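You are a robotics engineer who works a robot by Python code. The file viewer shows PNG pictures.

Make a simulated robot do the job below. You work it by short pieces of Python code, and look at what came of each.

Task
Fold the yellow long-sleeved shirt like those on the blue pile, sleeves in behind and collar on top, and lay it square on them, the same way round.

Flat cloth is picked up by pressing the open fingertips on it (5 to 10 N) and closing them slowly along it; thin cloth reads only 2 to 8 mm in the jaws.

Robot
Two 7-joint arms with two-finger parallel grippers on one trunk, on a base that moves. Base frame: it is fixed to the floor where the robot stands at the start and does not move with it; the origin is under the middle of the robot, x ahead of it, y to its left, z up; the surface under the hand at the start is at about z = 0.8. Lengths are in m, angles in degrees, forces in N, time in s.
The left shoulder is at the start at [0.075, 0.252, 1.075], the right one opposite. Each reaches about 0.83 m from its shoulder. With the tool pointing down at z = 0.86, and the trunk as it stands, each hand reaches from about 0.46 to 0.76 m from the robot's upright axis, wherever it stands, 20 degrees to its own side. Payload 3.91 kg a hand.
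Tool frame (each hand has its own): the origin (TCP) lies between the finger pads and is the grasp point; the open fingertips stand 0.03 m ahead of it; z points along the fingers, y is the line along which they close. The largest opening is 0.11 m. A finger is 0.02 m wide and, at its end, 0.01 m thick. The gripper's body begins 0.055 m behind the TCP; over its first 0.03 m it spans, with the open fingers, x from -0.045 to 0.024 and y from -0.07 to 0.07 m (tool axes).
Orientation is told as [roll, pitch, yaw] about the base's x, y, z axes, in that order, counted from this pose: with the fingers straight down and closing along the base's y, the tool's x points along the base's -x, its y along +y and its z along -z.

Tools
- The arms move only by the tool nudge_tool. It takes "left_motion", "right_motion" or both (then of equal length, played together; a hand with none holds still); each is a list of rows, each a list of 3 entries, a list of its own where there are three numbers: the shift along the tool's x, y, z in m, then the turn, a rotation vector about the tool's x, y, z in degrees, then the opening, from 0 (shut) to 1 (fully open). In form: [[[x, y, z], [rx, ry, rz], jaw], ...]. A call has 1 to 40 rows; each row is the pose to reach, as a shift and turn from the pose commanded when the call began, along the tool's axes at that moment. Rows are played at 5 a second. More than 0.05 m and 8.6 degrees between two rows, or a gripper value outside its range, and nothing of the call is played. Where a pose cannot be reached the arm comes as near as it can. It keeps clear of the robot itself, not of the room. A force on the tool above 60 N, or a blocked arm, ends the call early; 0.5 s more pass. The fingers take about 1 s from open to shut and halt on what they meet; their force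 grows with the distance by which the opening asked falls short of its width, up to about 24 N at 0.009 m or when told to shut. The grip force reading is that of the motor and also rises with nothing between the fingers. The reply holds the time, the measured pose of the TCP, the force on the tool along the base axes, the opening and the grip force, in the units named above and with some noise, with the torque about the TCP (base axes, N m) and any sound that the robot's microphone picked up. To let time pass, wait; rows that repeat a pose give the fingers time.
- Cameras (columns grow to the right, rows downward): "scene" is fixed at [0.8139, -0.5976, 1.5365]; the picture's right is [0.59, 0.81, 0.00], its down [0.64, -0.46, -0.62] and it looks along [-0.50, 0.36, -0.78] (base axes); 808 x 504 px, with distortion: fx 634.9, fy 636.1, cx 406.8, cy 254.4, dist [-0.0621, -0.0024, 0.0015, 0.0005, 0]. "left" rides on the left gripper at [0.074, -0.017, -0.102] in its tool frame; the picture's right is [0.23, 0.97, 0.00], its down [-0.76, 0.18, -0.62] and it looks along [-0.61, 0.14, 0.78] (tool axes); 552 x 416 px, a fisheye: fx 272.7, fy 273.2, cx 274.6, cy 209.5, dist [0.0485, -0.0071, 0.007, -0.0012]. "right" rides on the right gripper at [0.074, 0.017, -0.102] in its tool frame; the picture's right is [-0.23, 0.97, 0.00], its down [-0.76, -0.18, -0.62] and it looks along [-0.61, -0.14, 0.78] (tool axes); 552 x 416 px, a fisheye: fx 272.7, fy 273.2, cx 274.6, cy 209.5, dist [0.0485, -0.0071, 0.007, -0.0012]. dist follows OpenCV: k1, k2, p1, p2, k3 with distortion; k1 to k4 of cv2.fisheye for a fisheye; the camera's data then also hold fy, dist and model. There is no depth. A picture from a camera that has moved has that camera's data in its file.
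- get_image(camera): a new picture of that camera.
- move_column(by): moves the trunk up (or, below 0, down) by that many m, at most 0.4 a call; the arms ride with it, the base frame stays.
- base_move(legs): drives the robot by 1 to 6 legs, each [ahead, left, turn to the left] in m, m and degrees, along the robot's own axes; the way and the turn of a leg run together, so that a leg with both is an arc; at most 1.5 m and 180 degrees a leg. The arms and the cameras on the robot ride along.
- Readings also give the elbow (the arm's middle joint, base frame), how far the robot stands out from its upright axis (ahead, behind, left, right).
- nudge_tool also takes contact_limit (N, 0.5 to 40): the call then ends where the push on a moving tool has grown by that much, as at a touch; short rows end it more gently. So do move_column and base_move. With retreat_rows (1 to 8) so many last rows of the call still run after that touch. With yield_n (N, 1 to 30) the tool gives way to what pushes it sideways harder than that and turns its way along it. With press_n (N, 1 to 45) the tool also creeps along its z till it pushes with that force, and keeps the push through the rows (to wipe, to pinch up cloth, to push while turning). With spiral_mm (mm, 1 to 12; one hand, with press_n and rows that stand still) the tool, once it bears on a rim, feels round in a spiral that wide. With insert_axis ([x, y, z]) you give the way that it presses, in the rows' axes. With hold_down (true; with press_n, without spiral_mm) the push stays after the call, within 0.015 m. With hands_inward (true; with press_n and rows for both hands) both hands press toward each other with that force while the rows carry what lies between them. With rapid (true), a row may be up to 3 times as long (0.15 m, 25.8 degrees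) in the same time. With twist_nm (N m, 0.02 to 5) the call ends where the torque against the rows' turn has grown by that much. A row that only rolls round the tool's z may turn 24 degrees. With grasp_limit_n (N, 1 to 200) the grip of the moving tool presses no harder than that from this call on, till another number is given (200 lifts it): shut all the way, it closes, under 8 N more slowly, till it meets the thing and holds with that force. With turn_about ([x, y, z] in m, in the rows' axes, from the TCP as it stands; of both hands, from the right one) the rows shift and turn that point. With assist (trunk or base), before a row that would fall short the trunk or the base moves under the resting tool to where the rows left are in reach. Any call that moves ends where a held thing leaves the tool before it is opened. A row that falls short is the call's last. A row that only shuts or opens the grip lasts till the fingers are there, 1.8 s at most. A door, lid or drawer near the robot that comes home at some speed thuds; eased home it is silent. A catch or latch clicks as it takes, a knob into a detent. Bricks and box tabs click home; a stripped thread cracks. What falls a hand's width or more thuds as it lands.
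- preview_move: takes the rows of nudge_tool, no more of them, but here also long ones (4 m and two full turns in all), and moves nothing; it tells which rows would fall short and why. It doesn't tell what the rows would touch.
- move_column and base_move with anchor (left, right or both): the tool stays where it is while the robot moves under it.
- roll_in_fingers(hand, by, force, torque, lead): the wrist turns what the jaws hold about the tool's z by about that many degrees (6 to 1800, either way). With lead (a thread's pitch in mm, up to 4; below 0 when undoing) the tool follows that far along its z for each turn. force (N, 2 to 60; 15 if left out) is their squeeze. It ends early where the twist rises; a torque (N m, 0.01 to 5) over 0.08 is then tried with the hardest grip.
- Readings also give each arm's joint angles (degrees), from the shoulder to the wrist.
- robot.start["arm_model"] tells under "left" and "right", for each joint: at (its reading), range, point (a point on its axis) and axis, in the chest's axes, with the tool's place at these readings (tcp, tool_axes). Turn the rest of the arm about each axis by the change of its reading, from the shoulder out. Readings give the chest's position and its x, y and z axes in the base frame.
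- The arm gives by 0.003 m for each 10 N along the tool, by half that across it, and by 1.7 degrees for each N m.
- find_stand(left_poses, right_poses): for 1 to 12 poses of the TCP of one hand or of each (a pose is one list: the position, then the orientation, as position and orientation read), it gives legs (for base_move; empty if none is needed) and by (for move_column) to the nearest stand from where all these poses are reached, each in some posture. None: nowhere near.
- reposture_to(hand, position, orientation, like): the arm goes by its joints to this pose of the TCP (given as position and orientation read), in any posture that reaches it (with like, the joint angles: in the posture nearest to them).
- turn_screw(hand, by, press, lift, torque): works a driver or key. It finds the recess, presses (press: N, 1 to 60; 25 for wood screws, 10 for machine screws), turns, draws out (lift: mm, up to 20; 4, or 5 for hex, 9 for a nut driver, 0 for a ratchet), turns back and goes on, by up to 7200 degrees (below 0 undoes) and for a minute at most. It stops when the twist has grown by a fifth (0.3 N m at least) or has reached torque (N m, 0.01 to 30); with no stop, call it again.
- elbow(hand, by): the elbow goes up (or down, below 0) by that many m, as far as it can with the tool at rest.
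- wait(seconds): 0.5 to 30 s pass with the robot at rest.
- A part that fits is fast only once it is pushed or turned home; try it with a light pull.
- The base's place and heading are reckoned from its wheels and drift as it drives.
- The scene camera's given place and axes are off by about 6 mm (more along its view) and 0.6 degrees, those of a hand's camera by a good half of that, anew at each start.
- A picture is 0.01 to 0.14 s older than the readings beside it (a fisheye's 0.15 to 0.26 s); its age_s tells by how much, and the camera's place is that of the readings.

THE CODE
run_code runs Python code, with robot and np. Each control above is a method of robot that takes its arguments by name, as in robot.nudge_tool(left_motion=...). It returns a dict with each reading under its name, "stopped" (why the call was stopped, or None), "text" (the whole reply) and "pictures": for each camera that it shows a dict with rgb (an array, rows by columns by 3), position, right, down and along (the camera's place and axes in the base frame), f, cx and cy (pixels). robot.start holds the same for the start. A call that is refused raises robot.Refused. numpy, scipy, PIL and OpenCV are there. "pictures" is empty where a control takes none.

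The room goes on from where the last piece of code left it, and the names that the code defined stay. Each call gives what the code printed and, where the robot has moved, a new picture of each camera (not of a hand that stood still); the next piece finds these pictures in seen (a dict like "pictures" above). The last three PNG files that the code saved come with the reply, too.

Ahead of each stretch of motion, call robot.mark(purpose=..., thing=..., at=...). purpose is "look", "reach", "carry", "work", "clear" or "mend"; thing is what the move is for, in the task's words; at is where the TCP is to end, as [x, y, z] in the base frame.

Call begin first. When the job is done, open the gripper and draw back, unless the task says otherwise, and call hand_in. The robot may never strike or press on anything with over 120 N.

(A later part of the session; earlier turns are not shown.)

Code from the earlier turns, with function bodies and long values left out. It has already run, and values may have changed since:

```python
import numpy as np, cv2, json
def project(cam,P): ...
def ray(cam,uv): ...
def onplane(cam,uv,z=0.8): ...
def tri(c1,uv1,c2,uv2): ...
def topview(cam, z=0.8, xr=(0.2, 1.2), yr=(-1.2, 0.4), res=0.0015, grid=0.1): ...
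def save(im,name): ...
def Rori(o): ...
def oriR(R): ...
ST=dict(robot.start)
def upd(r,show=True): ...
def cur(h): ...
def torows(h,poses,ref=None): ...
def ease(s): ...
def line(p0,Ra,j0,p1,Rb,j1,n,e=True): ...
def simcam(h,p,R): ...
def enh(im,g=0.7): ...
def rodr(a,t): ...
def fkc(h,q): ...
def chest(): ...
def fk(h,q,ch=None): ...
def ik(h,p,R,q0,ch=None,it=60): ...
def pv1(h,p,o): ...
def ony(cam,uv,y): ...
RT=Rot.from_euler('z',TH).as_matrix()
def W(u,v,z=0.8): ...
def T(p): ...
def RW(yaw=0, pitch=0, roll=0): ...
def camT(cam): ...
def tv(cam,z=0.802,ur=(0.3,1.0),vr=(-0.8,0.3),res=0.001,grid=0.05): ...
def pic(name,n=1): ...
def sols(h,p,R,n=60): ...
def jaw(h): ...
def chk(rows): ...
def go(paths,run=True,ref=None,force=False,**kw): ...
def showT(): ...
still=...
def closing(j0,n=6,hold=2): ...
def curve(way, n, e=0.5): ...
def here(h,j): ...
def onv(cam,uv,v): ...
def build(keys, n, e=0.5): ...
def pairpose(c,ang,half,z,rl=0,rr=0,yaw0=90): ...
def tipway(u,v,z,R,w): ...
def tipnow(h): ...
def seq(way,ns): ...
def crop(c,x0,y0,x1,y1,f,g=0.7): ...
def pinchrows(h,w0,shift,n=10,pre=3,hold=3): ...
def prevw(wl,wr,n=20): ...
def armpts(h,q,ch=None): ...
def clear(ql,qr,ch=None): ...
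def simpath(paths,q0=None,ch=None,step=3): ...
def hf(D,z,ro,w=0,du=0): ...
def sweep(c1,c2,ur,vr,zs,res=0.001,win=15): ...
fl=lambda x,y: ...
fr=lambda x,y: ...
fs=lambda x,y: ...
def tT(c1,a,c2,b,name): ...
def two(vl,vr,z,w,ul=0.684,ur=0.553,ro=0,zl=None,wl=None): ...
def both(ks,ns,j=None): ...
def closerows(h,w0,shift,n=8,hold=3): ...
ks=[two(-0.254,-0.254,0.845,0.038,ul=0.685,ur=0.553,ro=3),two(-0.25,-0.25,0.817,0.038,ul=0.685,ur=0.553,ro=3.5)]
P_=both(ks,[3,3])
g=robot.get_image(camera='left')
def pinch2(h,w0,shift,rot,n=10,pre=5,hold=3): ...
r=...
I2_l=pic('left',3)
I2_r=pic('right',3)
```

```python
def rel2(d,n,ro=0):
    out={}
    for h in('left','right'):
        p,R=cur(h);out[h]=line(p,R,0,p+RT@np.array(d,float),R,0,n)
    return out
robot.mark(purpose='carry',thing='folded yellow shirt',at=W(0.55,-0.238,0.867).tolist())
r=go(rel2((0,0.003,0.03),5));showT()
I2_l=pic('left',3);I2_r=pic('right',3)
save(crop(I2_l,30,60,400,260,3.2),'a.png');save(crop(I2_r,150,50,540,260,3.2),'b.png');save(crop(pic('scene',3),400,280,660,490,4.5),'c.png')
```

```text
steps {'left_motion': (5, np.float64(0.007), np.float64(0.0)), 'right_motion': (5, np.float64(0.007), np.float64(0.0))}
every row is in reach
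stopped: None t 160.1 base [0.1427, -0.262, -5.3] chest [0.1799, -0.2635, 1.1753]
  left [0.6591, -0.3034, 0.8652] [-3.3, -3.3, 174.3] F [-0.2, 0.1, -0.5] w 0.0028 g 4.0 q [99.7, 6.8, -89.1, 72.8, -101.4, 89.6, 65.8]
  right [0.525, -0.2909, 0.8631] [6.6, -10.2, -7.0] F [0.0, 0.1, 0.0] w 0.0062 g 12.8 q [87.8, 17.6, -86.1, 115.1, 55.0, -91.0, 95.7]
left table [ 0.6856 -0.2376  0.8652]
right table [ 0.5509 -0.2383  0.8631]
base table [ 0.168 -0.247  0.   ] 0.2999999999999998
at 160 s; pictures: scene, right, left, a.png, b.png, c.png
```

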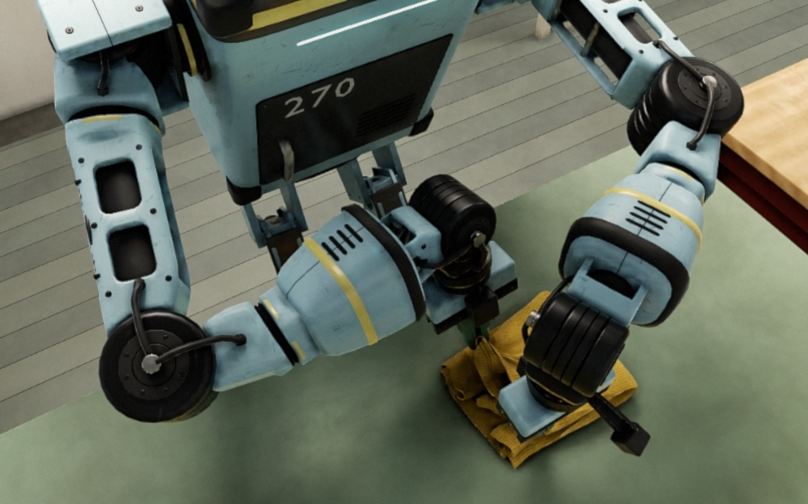

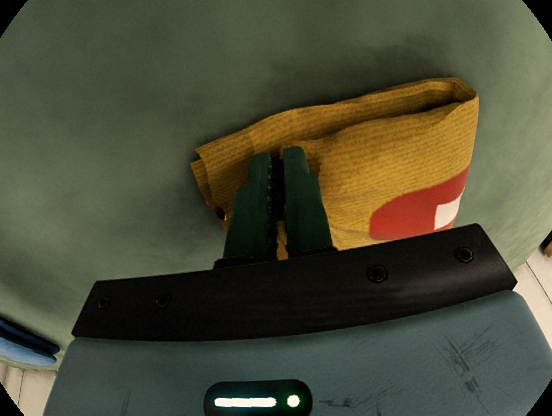

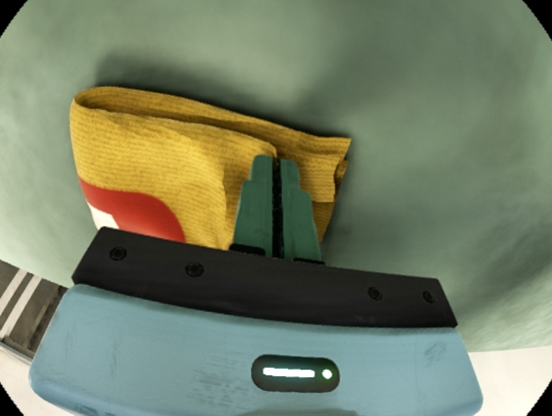

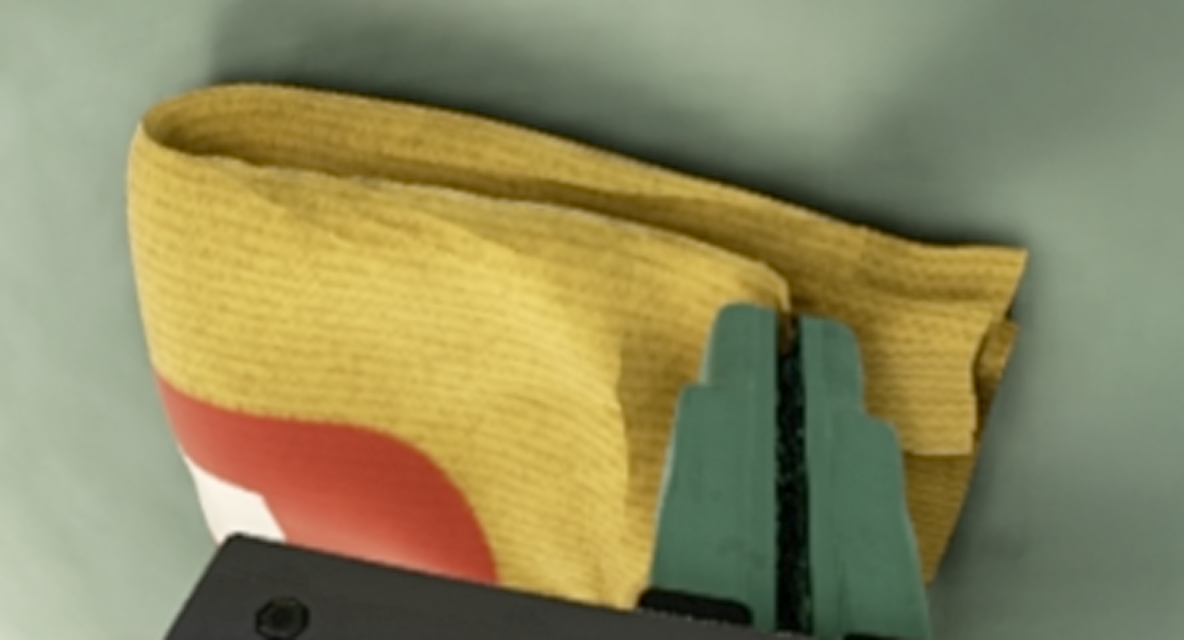

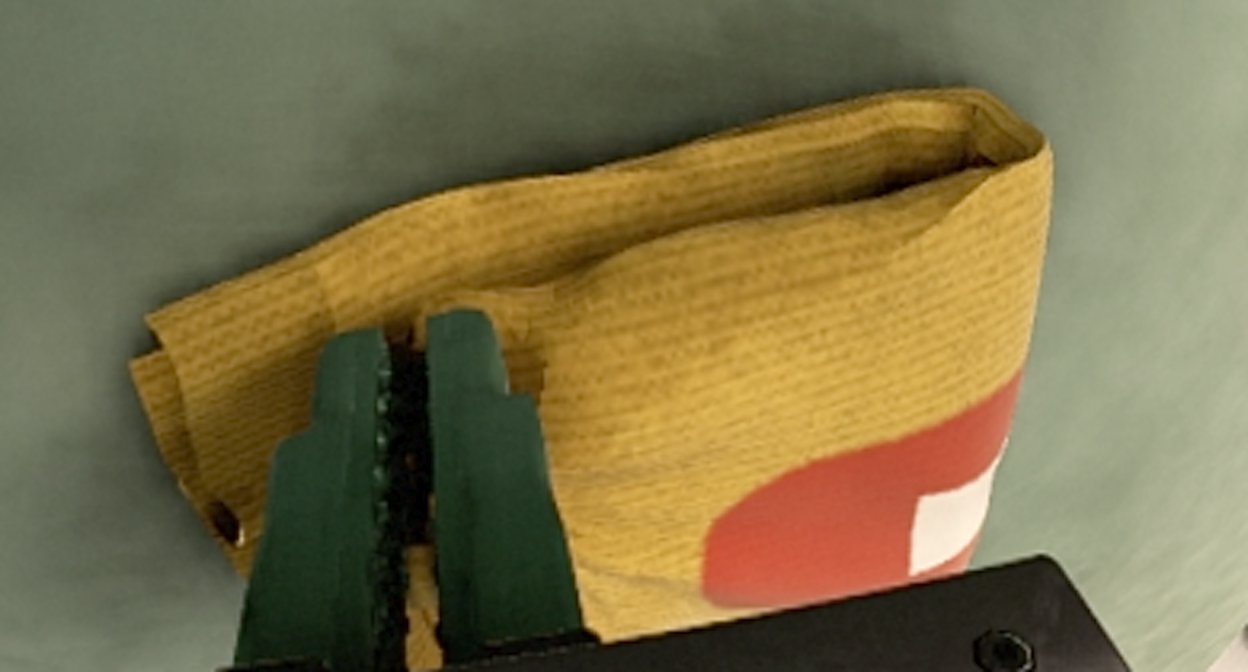

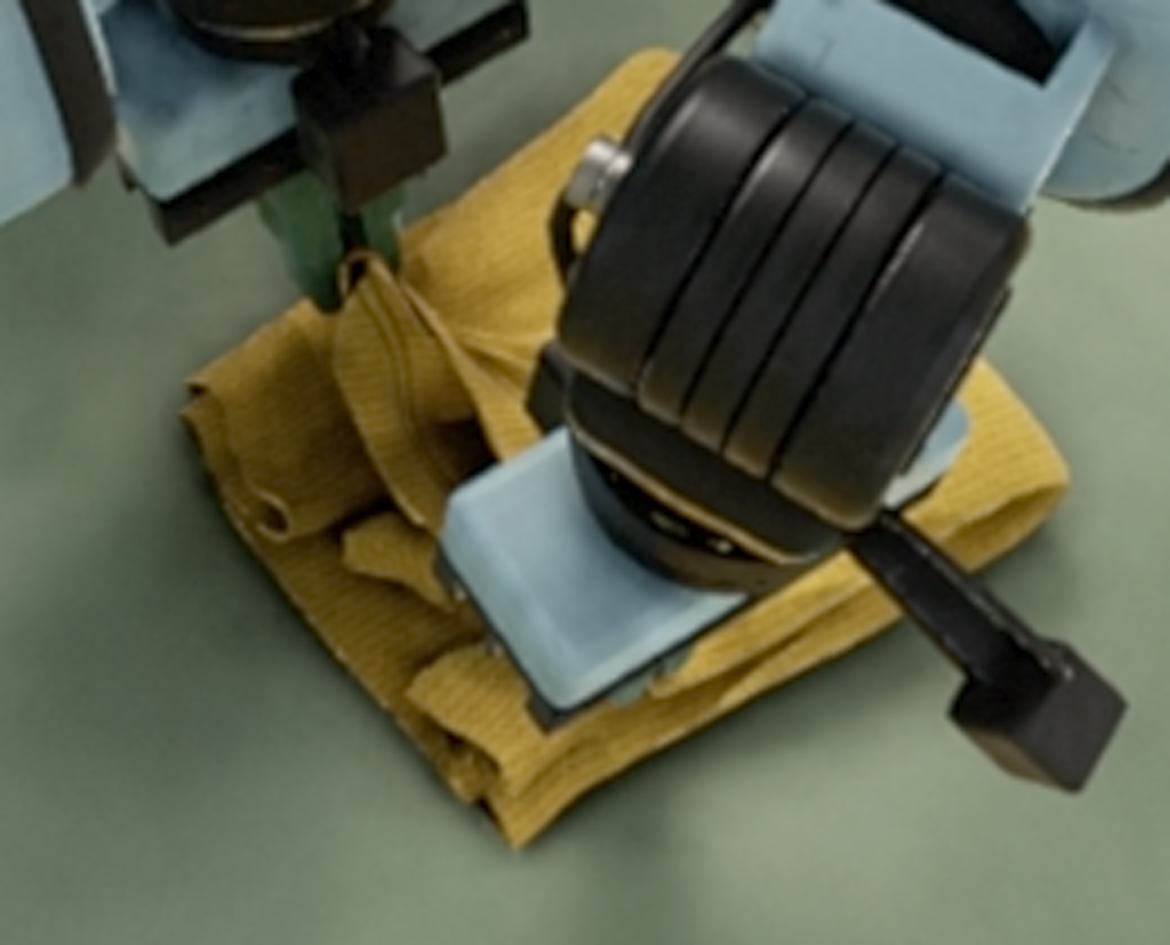

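```python
TL=16
def side(ul,ur,v,z,w,yl=90,yr=90,t=TL):
    return tipway(ul,v,z,RW(yl,t),w),tipway(ur,v,z,RW(yr,-t),w)
ks=[two(-0.243,-0.242,0.835,0,ul=0.687,ur=0.555,ro=3),two(-0.26,-0.259,0.835,0.036,ul=0.687,ur=0.555,ro=1),two(-0.275,-0.274,0.838,0.036,ul=0.687,ur=0.555),two(-0.275,-0.274,0.872,0.04,ul=0.692,ur=0.55)]
P1=both(ks,[2,4,2,2],j=0)
k2=[side(0.715,0.525,-0.26,0.89,0.045,135,45,12),side(0.70,0.537,-0.235,0.875,0.046)]
P_={h:P1[h]+curve([ks[-1][i],k2[0][i],k2[1][i]],14,0.3) for i,h in enumerate(('left','right'))};simpath(P_,step=2)
robot.mark(purpose='mend',thing='folded yellow shirt, new grip by the sides',at=W(0.529,-0.235,0.904).tolist())
r=go(P_,run=False)
```

```text
[(0, (0.041, 2, 0), 0.0), (2, (0.038, 2, 0), 0.0), (4, (0.038, 2, 0), 0.0), (6, (0.038, 2, 0), 0.0), (8, (0.041, 2, 0), 0.0), (10, (0.054, 2, 0), 0.0), (12, (0.071, 3, 0), 0.0), (14, (0.084, 3, 0), 0.0), (16, (0.086, 13, 11), 0.0), (18, (0.079, 13, 11), 0.0), (20, (0.073, 13, 11), 0.0), (22, (0.066, 13, 11), 0.0), (23, (0.063, 13, 11), 0.0)]
{'left': [102.0, 2.0, -84.0, 55.0, -90.0, 98.0, -37.0], 'right': [106.0, 12.0, -98.0, 120.0, 63.0, -91.0, 20.0]}
steps {'left_motion': (24, np.float64(0.017), np.float64(7.5)), 'right_motion': (24, np.float64(0.017), np.float64(7.4))}
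every row is in reach
at 160 s; pictures: scene
```

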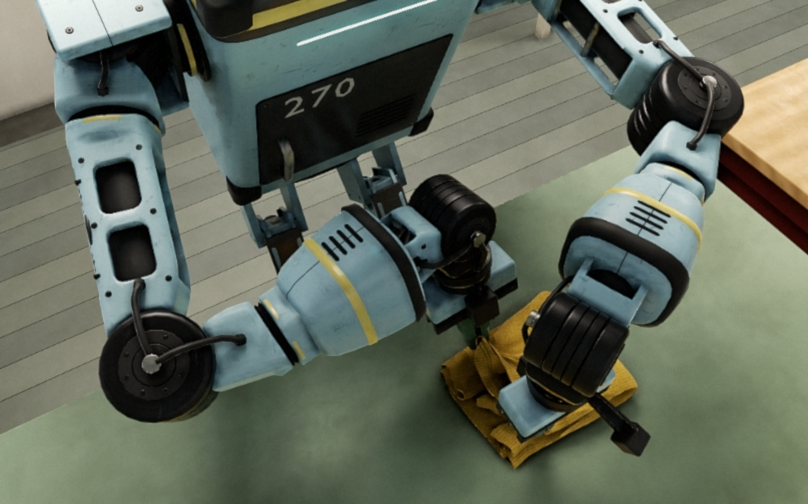

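```python
r=go(P_);showT()
I_l=pic('left',4);I_r=pic('right',4)
save(crop(I_l,130,40,480,270,3.4),'a.png');save(crop(I_r,80,30,430,270,3.4),'b.png')
save(np.hstack([enh(tv(I_l,0.82,(0.5,0.73),(-0.31,-0.07),0.0004,0.025)),enh(tv(I_r,0.82,(0.5,0.73),(-0.31,-0.07),0.0004,0.025))]),'c.png')
```

```text
steps {'left_motion': (24, np.float64(0.017), np.float64(7.5)), 'right_motion': (24, np.float64(0.017), np.float64(7.4))}
every row is in reach
stopped: None t 165.6 base [0.1427, -0.262, -5.3] chest [0.18, -0.2636, 1.1749]
  left [0.6813, -0.3025, 0.9036] [15.8, -0.2, 84.4] F [-0.4, 1.0, -0.5] w 0.0463 g 0.0 q [102.5, 1.9, -84.4, 55.1, -89.7, 97.6, -36.8]
  right [0.5035, -0.2854, 0.9037] [-16.1, 0.2, 84.6] F [0.0, -0.2, 0.1] w 0.0463 g 0.0 q [105.9, 11.4, -98.4, 120.1, 63.3, -91.1, 20.3]
left table [ 0.7076 -0.2346  0.9036]
right table [ 0.5289 -0.2349  0.9037]
base table [ 0.168 -0.247  0.   ] 0.2999999999999998
at 166 s; pictures: scene, right, left, a.png, b.png, c.png
```

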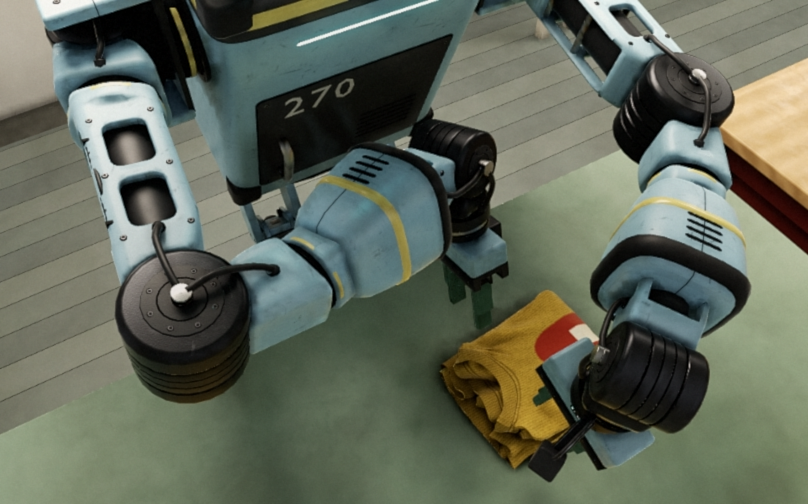

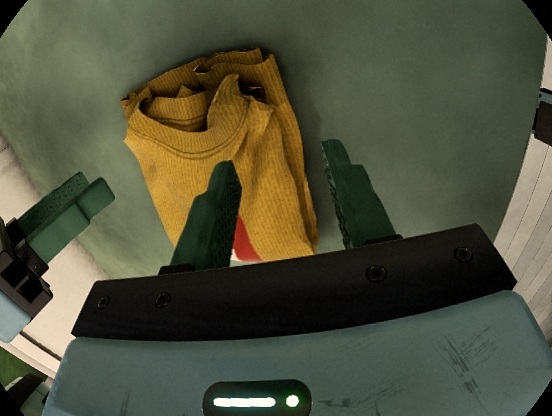

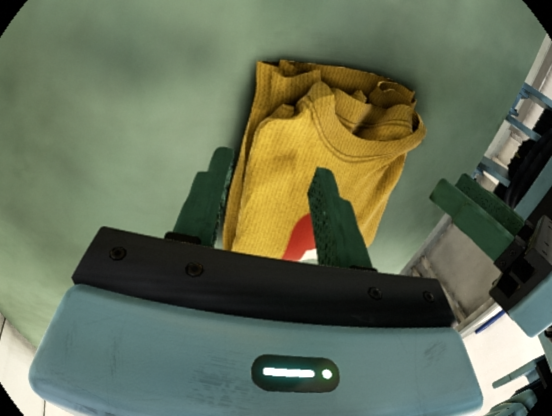

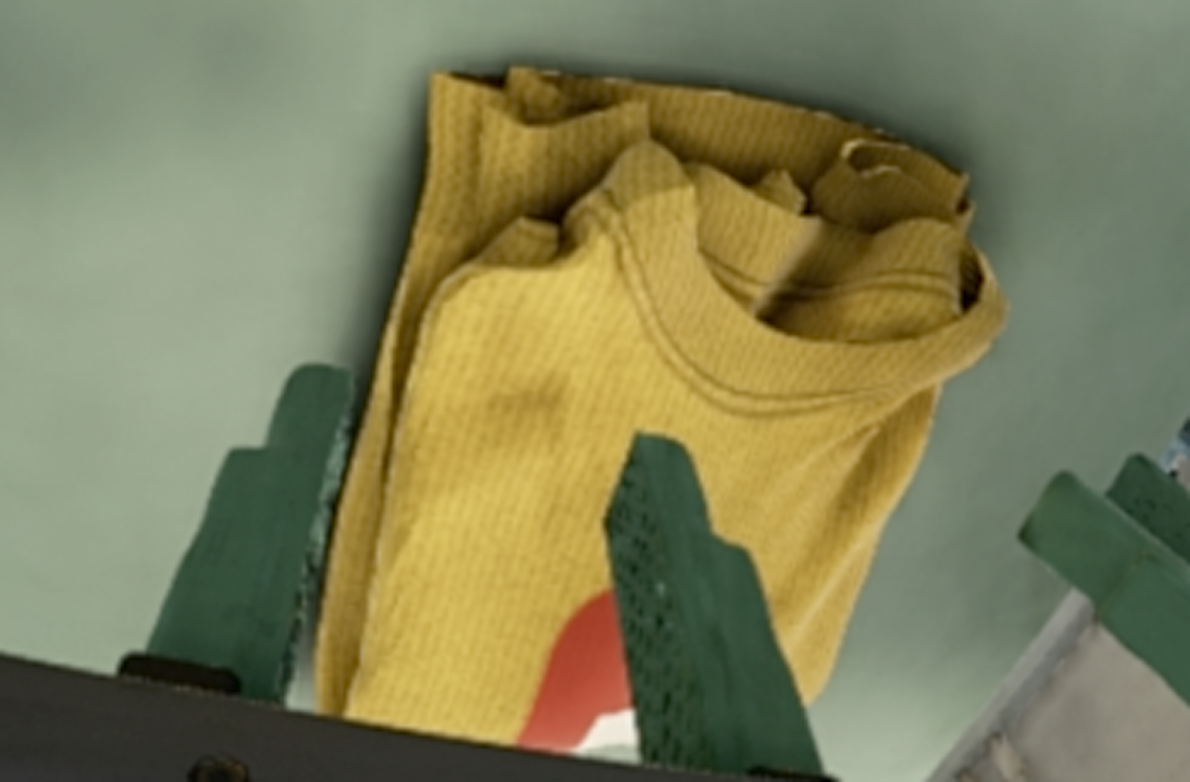

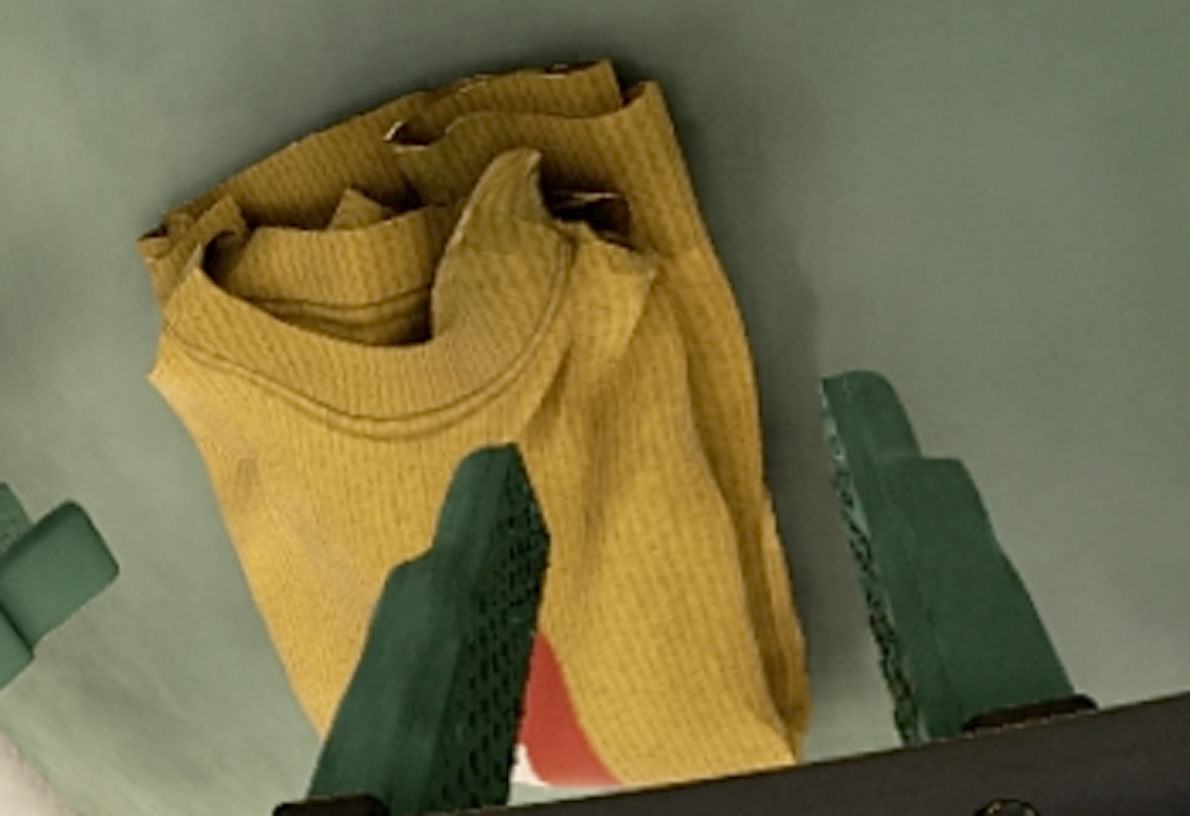

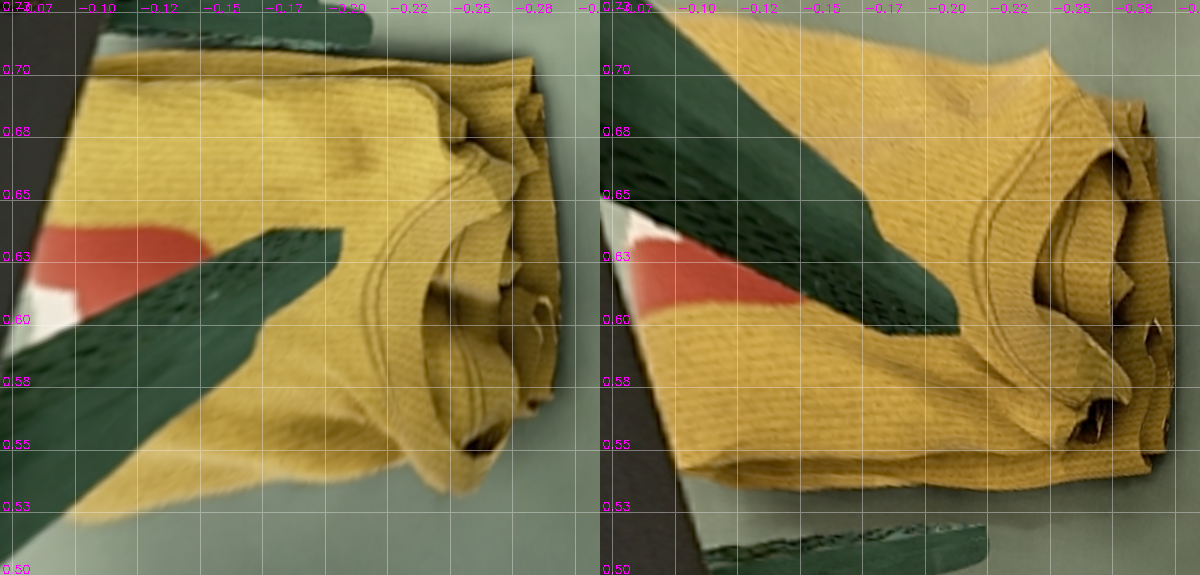

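```python
def side2(ul,ur,vl,vr,z,wl,wr,t=TL): return tipway(ul,vl,z,RW(90,t),wl),tipway(ur,vr,z,RW(90,-t),wr)
ks=[side2(0.695,0.547,-0.209,-0.213,0.85,0.043,0.046),side2(0.693,0.549,-0.206,-0.210,0.819,0.043,0.046)]
P_=both(ks,[3,4]);simpath(P_)
robot.mark(purpose='reach',thing='folded yellow shirt, by its sides',at=W(0.541,-0.21,0.84).tolist())
r=go(P_)
if r and not r['stopped']:
    r=upd(robot.nudge_tool(left_motion=still(0.043/0.11,6),right_motion=still(0.046/0.11,6),press_n=6));showT()
print(tipnow('left'),tipnow('right'))
I2_l=pic('left',3);I2_r=pic('right',3)
save(crop(I2_l,130,70,400,260,4),'a.png');save(crop(I2_r,150,60,420,260,4),'b.png')
```

```text
[(0, (0.058, 13, 11), 0.0), (3, (0.047, 13, 11), 0.0), (6, (0.044, 13, 11), 0.0)]
{'left': [98.0, 6.0, -86.0, 58.0, -92.0, 93.0, -39.0], 'right': [101.0, 7.0, -103.0, 111.0, 57.0, -86.0, 19.0]}
steps {'left_motion': (7, np.float64(0.012), np.float64(0.1)), 'right_motion': (7, np.float64(0.012), np.float64(0.1))}
every row is in reach
stopped: None t 167.5 base [0.1427, -0.262, -5.3] chest [0.18, -0.2635, 1.1749]
  left [0.6781, -0.2736, 0.8482] [16.0, 0.2, 84.6] F [-0.9, 0.6, -0.1] w 0.0434 g 0.0 q [97.6, 6.2, -86.4, 57.8, -92.0, 92.9, -38.6]
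  right [0.5177, -0.2612, 0.8481] [-15.6, -0.1, 84.6] F [-0.2, -0.3, 0.2] w 0.0463 g 0.0 q [100.5, 7.4, -102.5, 110.9, 57.4, -86.4, 17.8]
stopped: None t 168.9 base [0.1427, -0.2619, -5.3] chest [0.1796, -0.2633, 1.175]
  left [0.6749, -0.2736, 0.8391] [15.7, 0.3, 84.5] F [0.4, 1.3, 6.8] w 0.0433 g 0.1 q [96.7, 6.4, -86.8, 58.4, -92.6, 91.8, -38.3]
  right [0.5192, -0.2618, 0.8397] [-15.7, 0.0, 84.6] F [-0.1, 0.0, 2.0] w 0.0463 g 0.1 q [99.7, 7.4, -103.2, 110.0, 56.4, -85.6, 17.5]
left table [ 0.6984 -0.2064  0.8391]
right table [ 0.5423 -0.2099  0.8397]
base table [ 0.168 -0.247  0.   ] 0.2999999999999998
[ 0.69025992 -0.2066009   0.81021964] [ 0.55038723 -0.20985715  0.81081925]
at 169 s; pictures: scene, right, left, a.png, b.png
```

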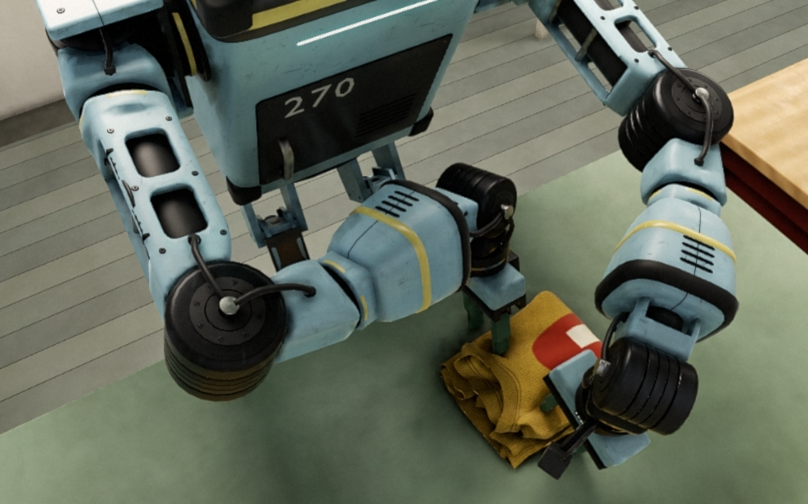

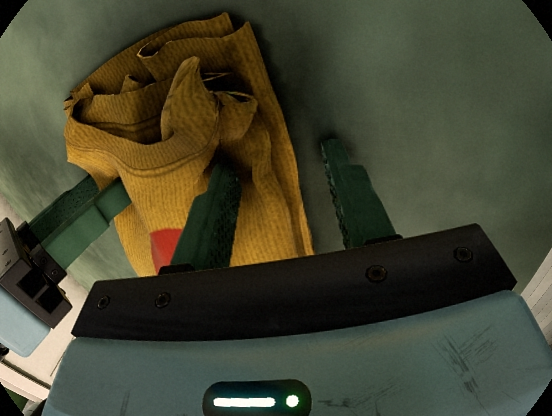

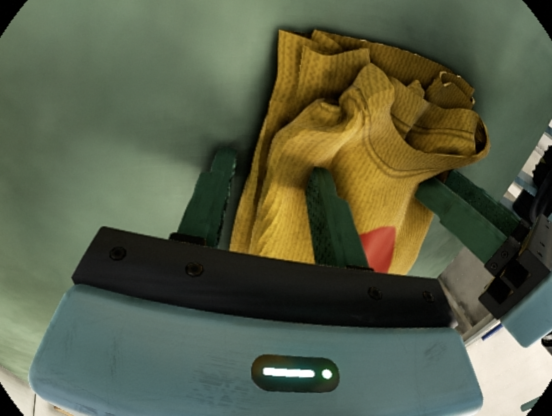

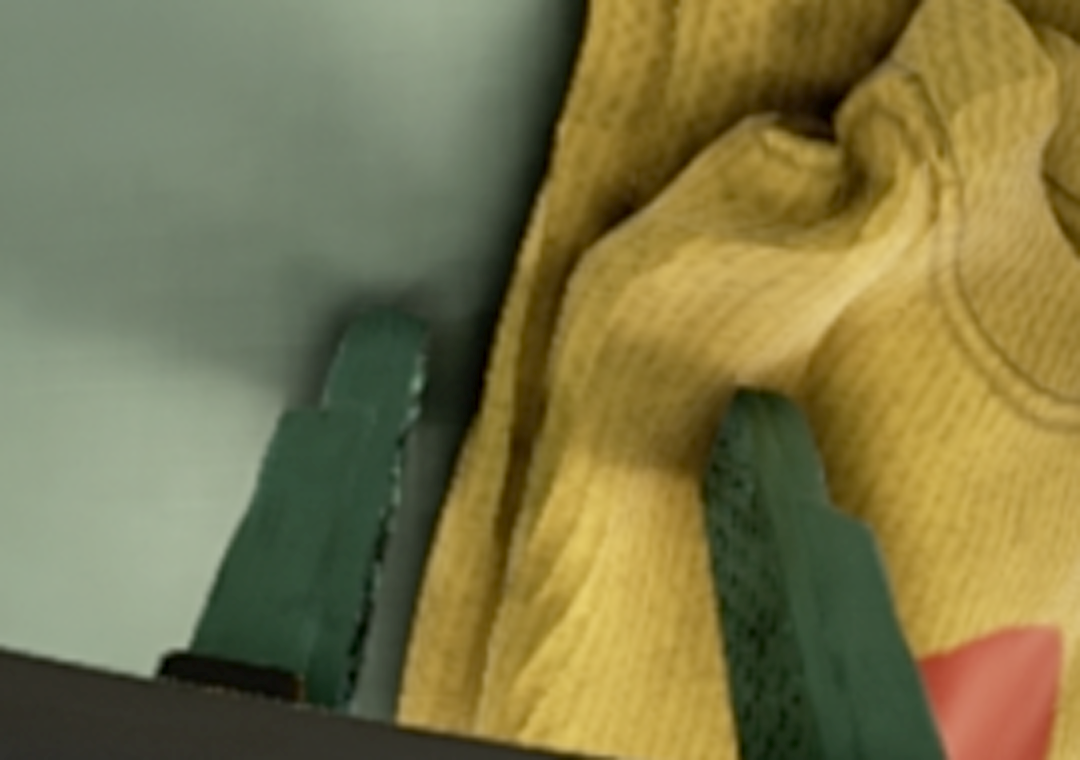

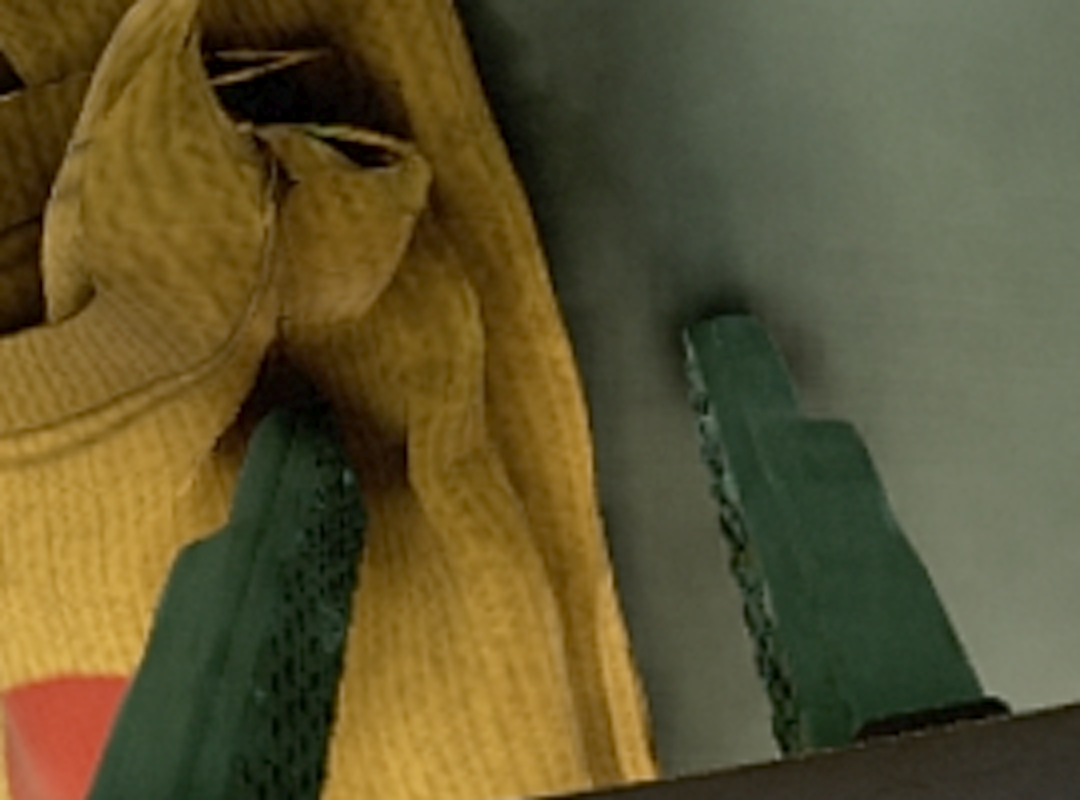

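```python
robot.mark(purpose='work',thing='folded yellow shirt, pinch all layers',at=W(0.56,-0.21,0.835).tolist())
r=upd(robot.nudge_tool(left_motion=pinch2('left',0.0433,(-0.016,0,-0.0047),(0,0,0),n=11,pre=2,hold=4),right_motion=pinch2('right',0.0463,(0.019,0,-0.0055),(0,0,0),n=11,pre=2,hold=4),press_n=8));showT()
print(tipnow('left'),tipnow('right'))
I2_l=pic('left',3);I2_r=pic('right',3)
save(crop(I2_l,170,10,500,260,3.4),'a.png');save(crop(I2_r,50,0,380,260,3.4),'b.png')
```

```text
stopped: None t 172.8 base [0.1427, -0.262, -5.3] chest [0.179, -0.2634, 1.1748]
  left [0.6601, -0.2718, 0.8392] [15.8, 0.3, 84.5] F [0.1, 1.8, 8.4] w 0.0077 g 22.7 q [96.2, 8.5, -86.8, 63.7, -92.6, 91.7, -35.2]
  right [0.5359, -0.2629, 0.8403] [-16.0, -0.3, 84.7] F [-2.1, 0.1, 7.7] w 0.0077 g 10.8 q [100.0, 7.8, -102.6, 107.5, 56.7, -84.3, 14.7]
left table [ 0.6835 -0.2061  0.8392]
right table [ 0.559  -0.2094  0.8403]
base table [ 0.168 -0.247  0.   ] 0.2999999999999998
[ 0.67530451 -0.20625374  0.81033386] [ 0.56726512 -0.20915632  0.81146254]
at 173 s; pictures: scene, right, left, a.png, b.png
```

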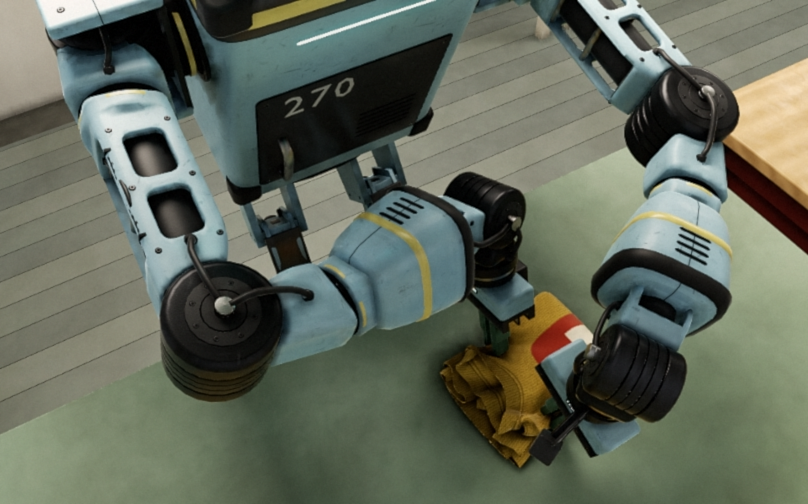

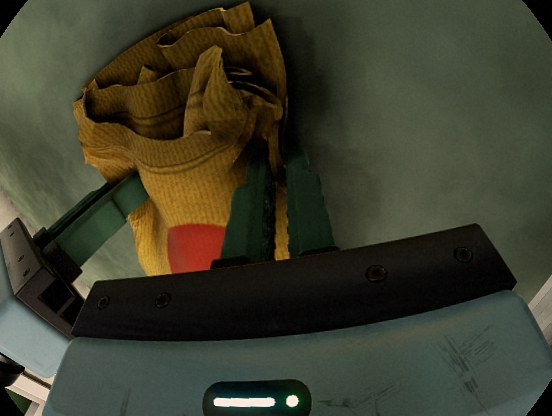

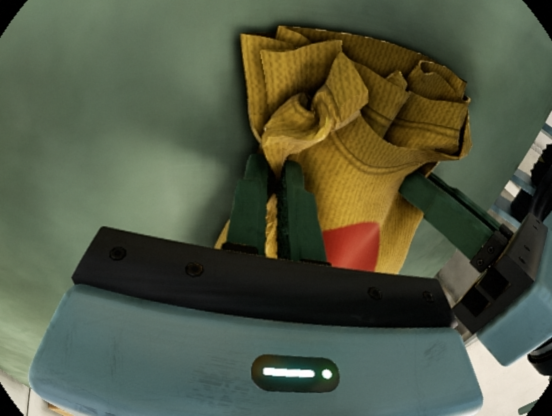

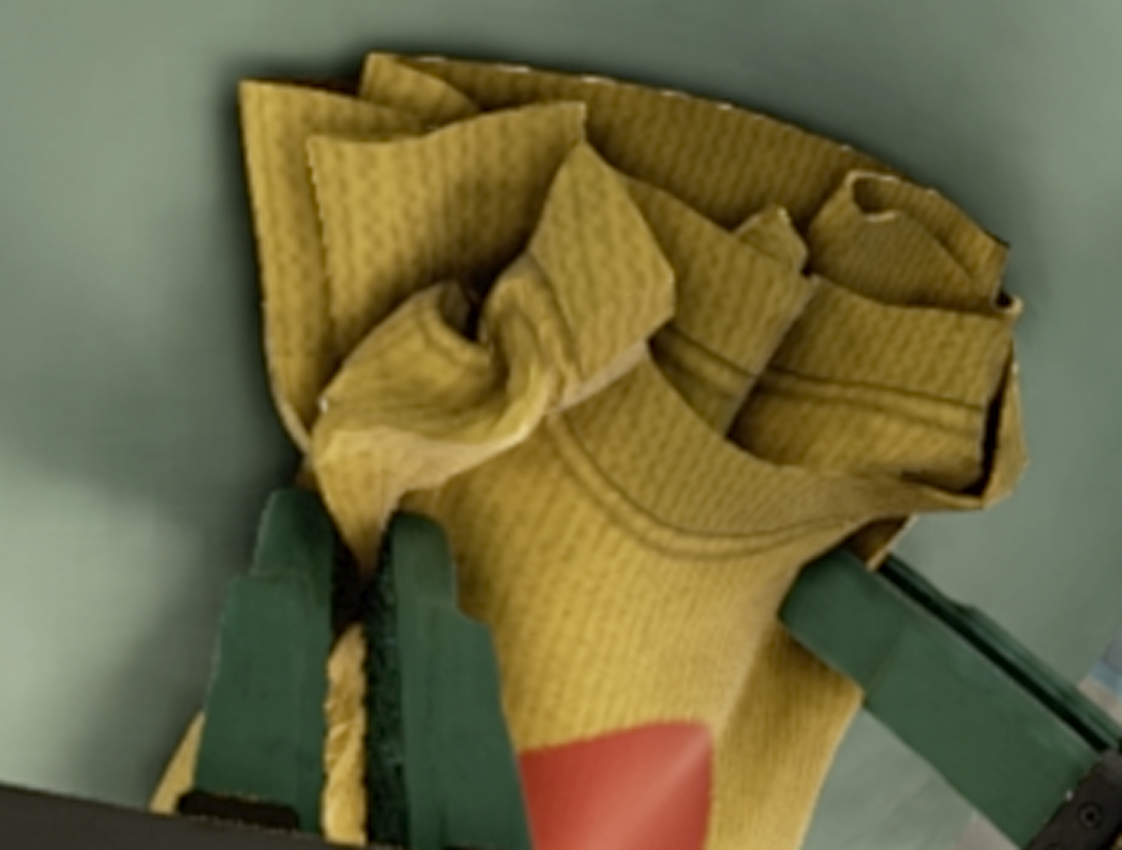

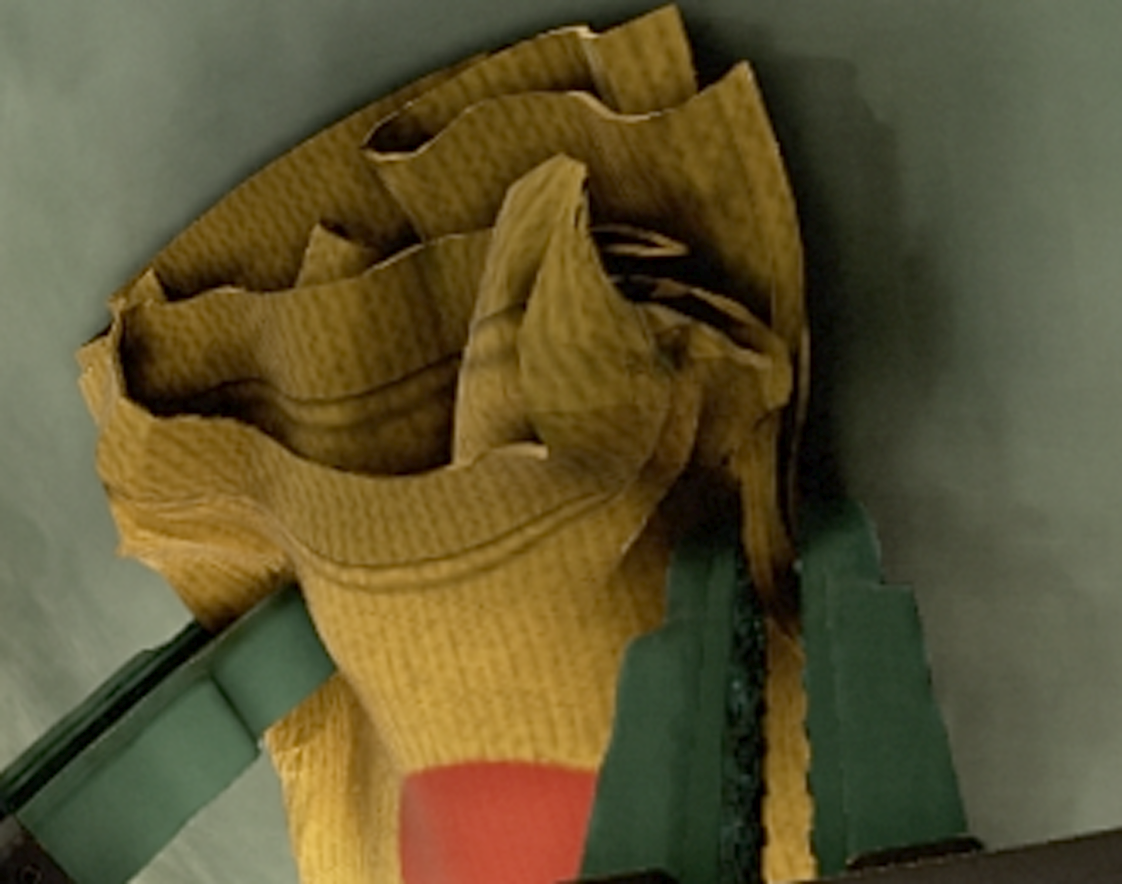

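```python
robot.mark(purpose='carry',thing='folded yellow shirt',at=W(0.559,-0.203,0.893).tolist())
r=go(rel2((0,0.006,0.055),7));showT()
I2_l=pic('left',3);I2_r=pic('right',3)
save(crop(pic('scene',3),400,260,660,490,4.2),'c.png')
```

```text
steps {'left_motion': (7, np.float64(0.01), np.float64(0.0)), 'right_motion': (7, np.float64(0.01), np.float64(0.0))}
every row is in reach
stopped: None t 175.1 base [0.1427, -0.262, -5.3] chest [0.1802, -0.2632, 1.1748]
  left [0.6601, -0.2657, 0.8905] [16.1, 0.1, 84.5] F [-0.8, 0.5, -0.4] w 0.007 g 21.3 q [100.3, 10.8, -84.7, 68.8, -89.7, 96.4, -32.1]
  right [0.5381, -0.2573, 0.8925] [-15.8, -0.2, 84.6] F [0.4, -0.4, -0.1] w 0.0063 g 7.6 q [104.0, 7.5, -97.3, 109.8, 62.6, -89.0, 14.4]
left table [ 0.6829 -0.2     0.8905]
right table [ 0.5606 -0.2036  0.8925]
base table [ 0.168 -0.247  0.   ] 0.2999999999999998
at 176 s; pictures: scene, right, left, c.png
```

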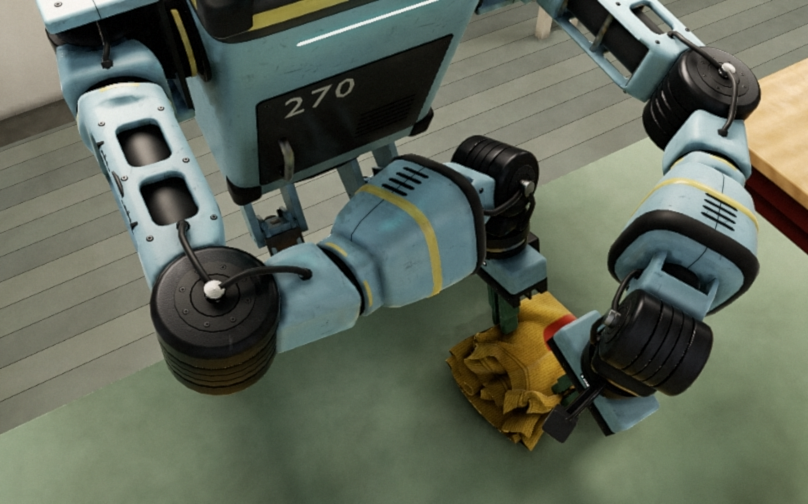

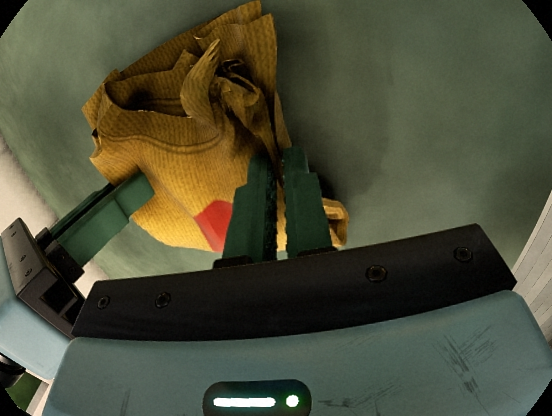

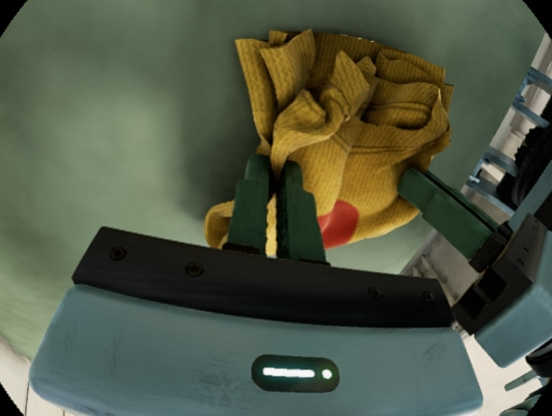

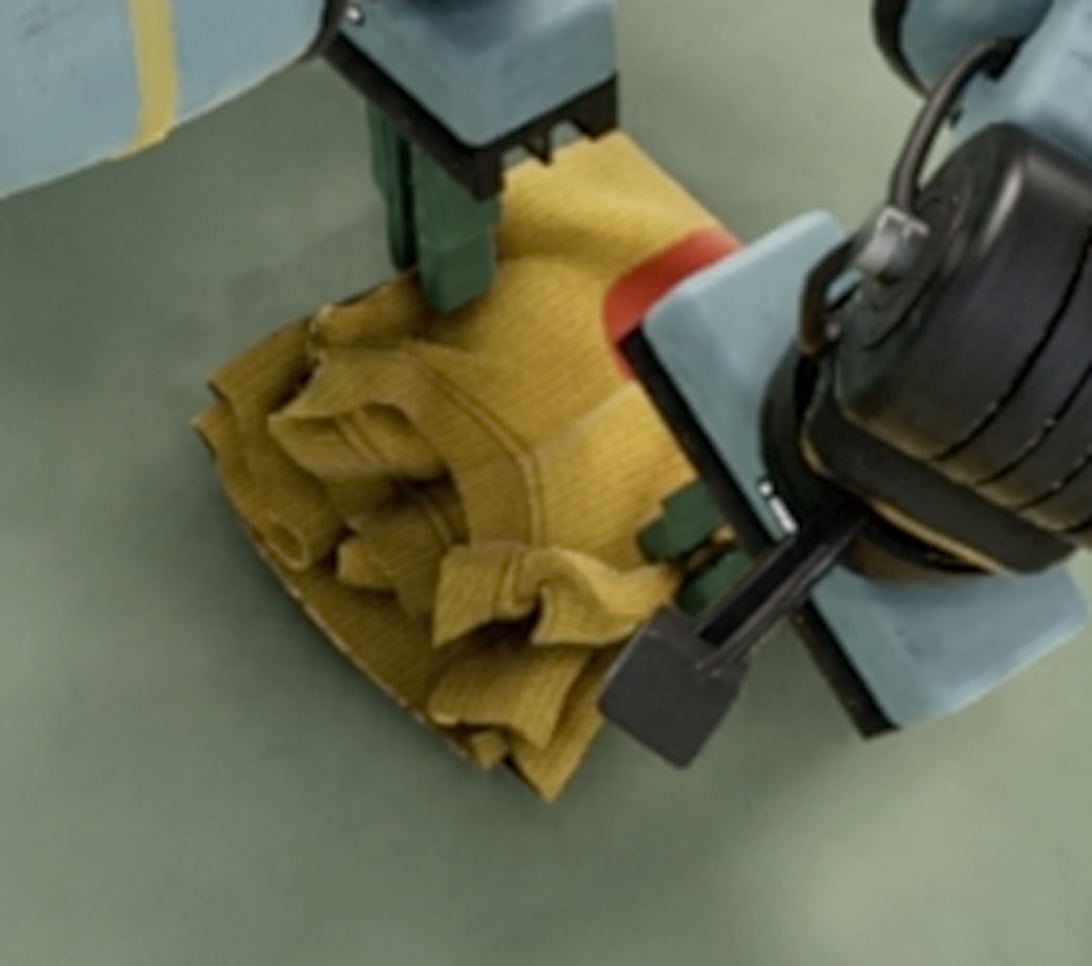

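```python
robot.mark(purpose='carry',thing='folded yellow shirt',at=W(0.56,-0.20,1.03).tolist())
P_=rel2((0,0.005,0.14),10);simpath(P_,step=5)
r=go(P_);showT();print(tipnow('left'),tipnow('right'))
K_l=pic('left',3);K_r=pic('right',3);B=pic('scene',3)
save(crop(B,400,220,680,490,3.8),'c.png')
```

```text
[(0, (0.006, 13, 11), 0.0), (5, (0.006, 13, 11), 0.0), (9, (0.006, 13, 11), 0.0)]
{'left': [112.0, 12.0, -78.0, 72.0, -81.0, 108.0, -27.0], 'right': [116.0, 6.0, -83.0, 111.0, 79.0, -99.0, 13.0]}
steps {'left_motion': (10, np.float64(0.017), np.float64(0.0)), 'right_motion': (10, np.float64(0.017), np.float64(0.0))}
every row is in reach
stopped: None t 178.3 base [0.1427, -0.262, -5.3] chest [0.1803, -0.2633, 1.1743]
  left [0.6604, -0.2613, 1.0307] [16.1, 0.1, 84.4] F [-1.1, 0.7, -0.8] w 0.007 g 21.4 q [116.2, 12.3, -85.4, 71.6, -75.2, 103.6, -28.6]
  right [0.5386, -0.2521, 1.032] [-15.7, -0.3, 84.5] F [0.1, -0.2, -0.1] w 0.0063 g 7.6 q [116.2, 6.5, -83.5, 110.6, 79.1, -98.9, 12.8]
left table [ 0.6827 -0.1956  1.0307]
right table [ 0.5606 -0.1983  1.032 ]
base table [ 0.168 -0.247  0.   ] 0.2999999999999998
[ 0.67442715 -0.19565948  1.00187667] [ 0.56874786 -0.19817329  1.00311964]
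at 179 s; pictures: scene, right, left, c.png
```

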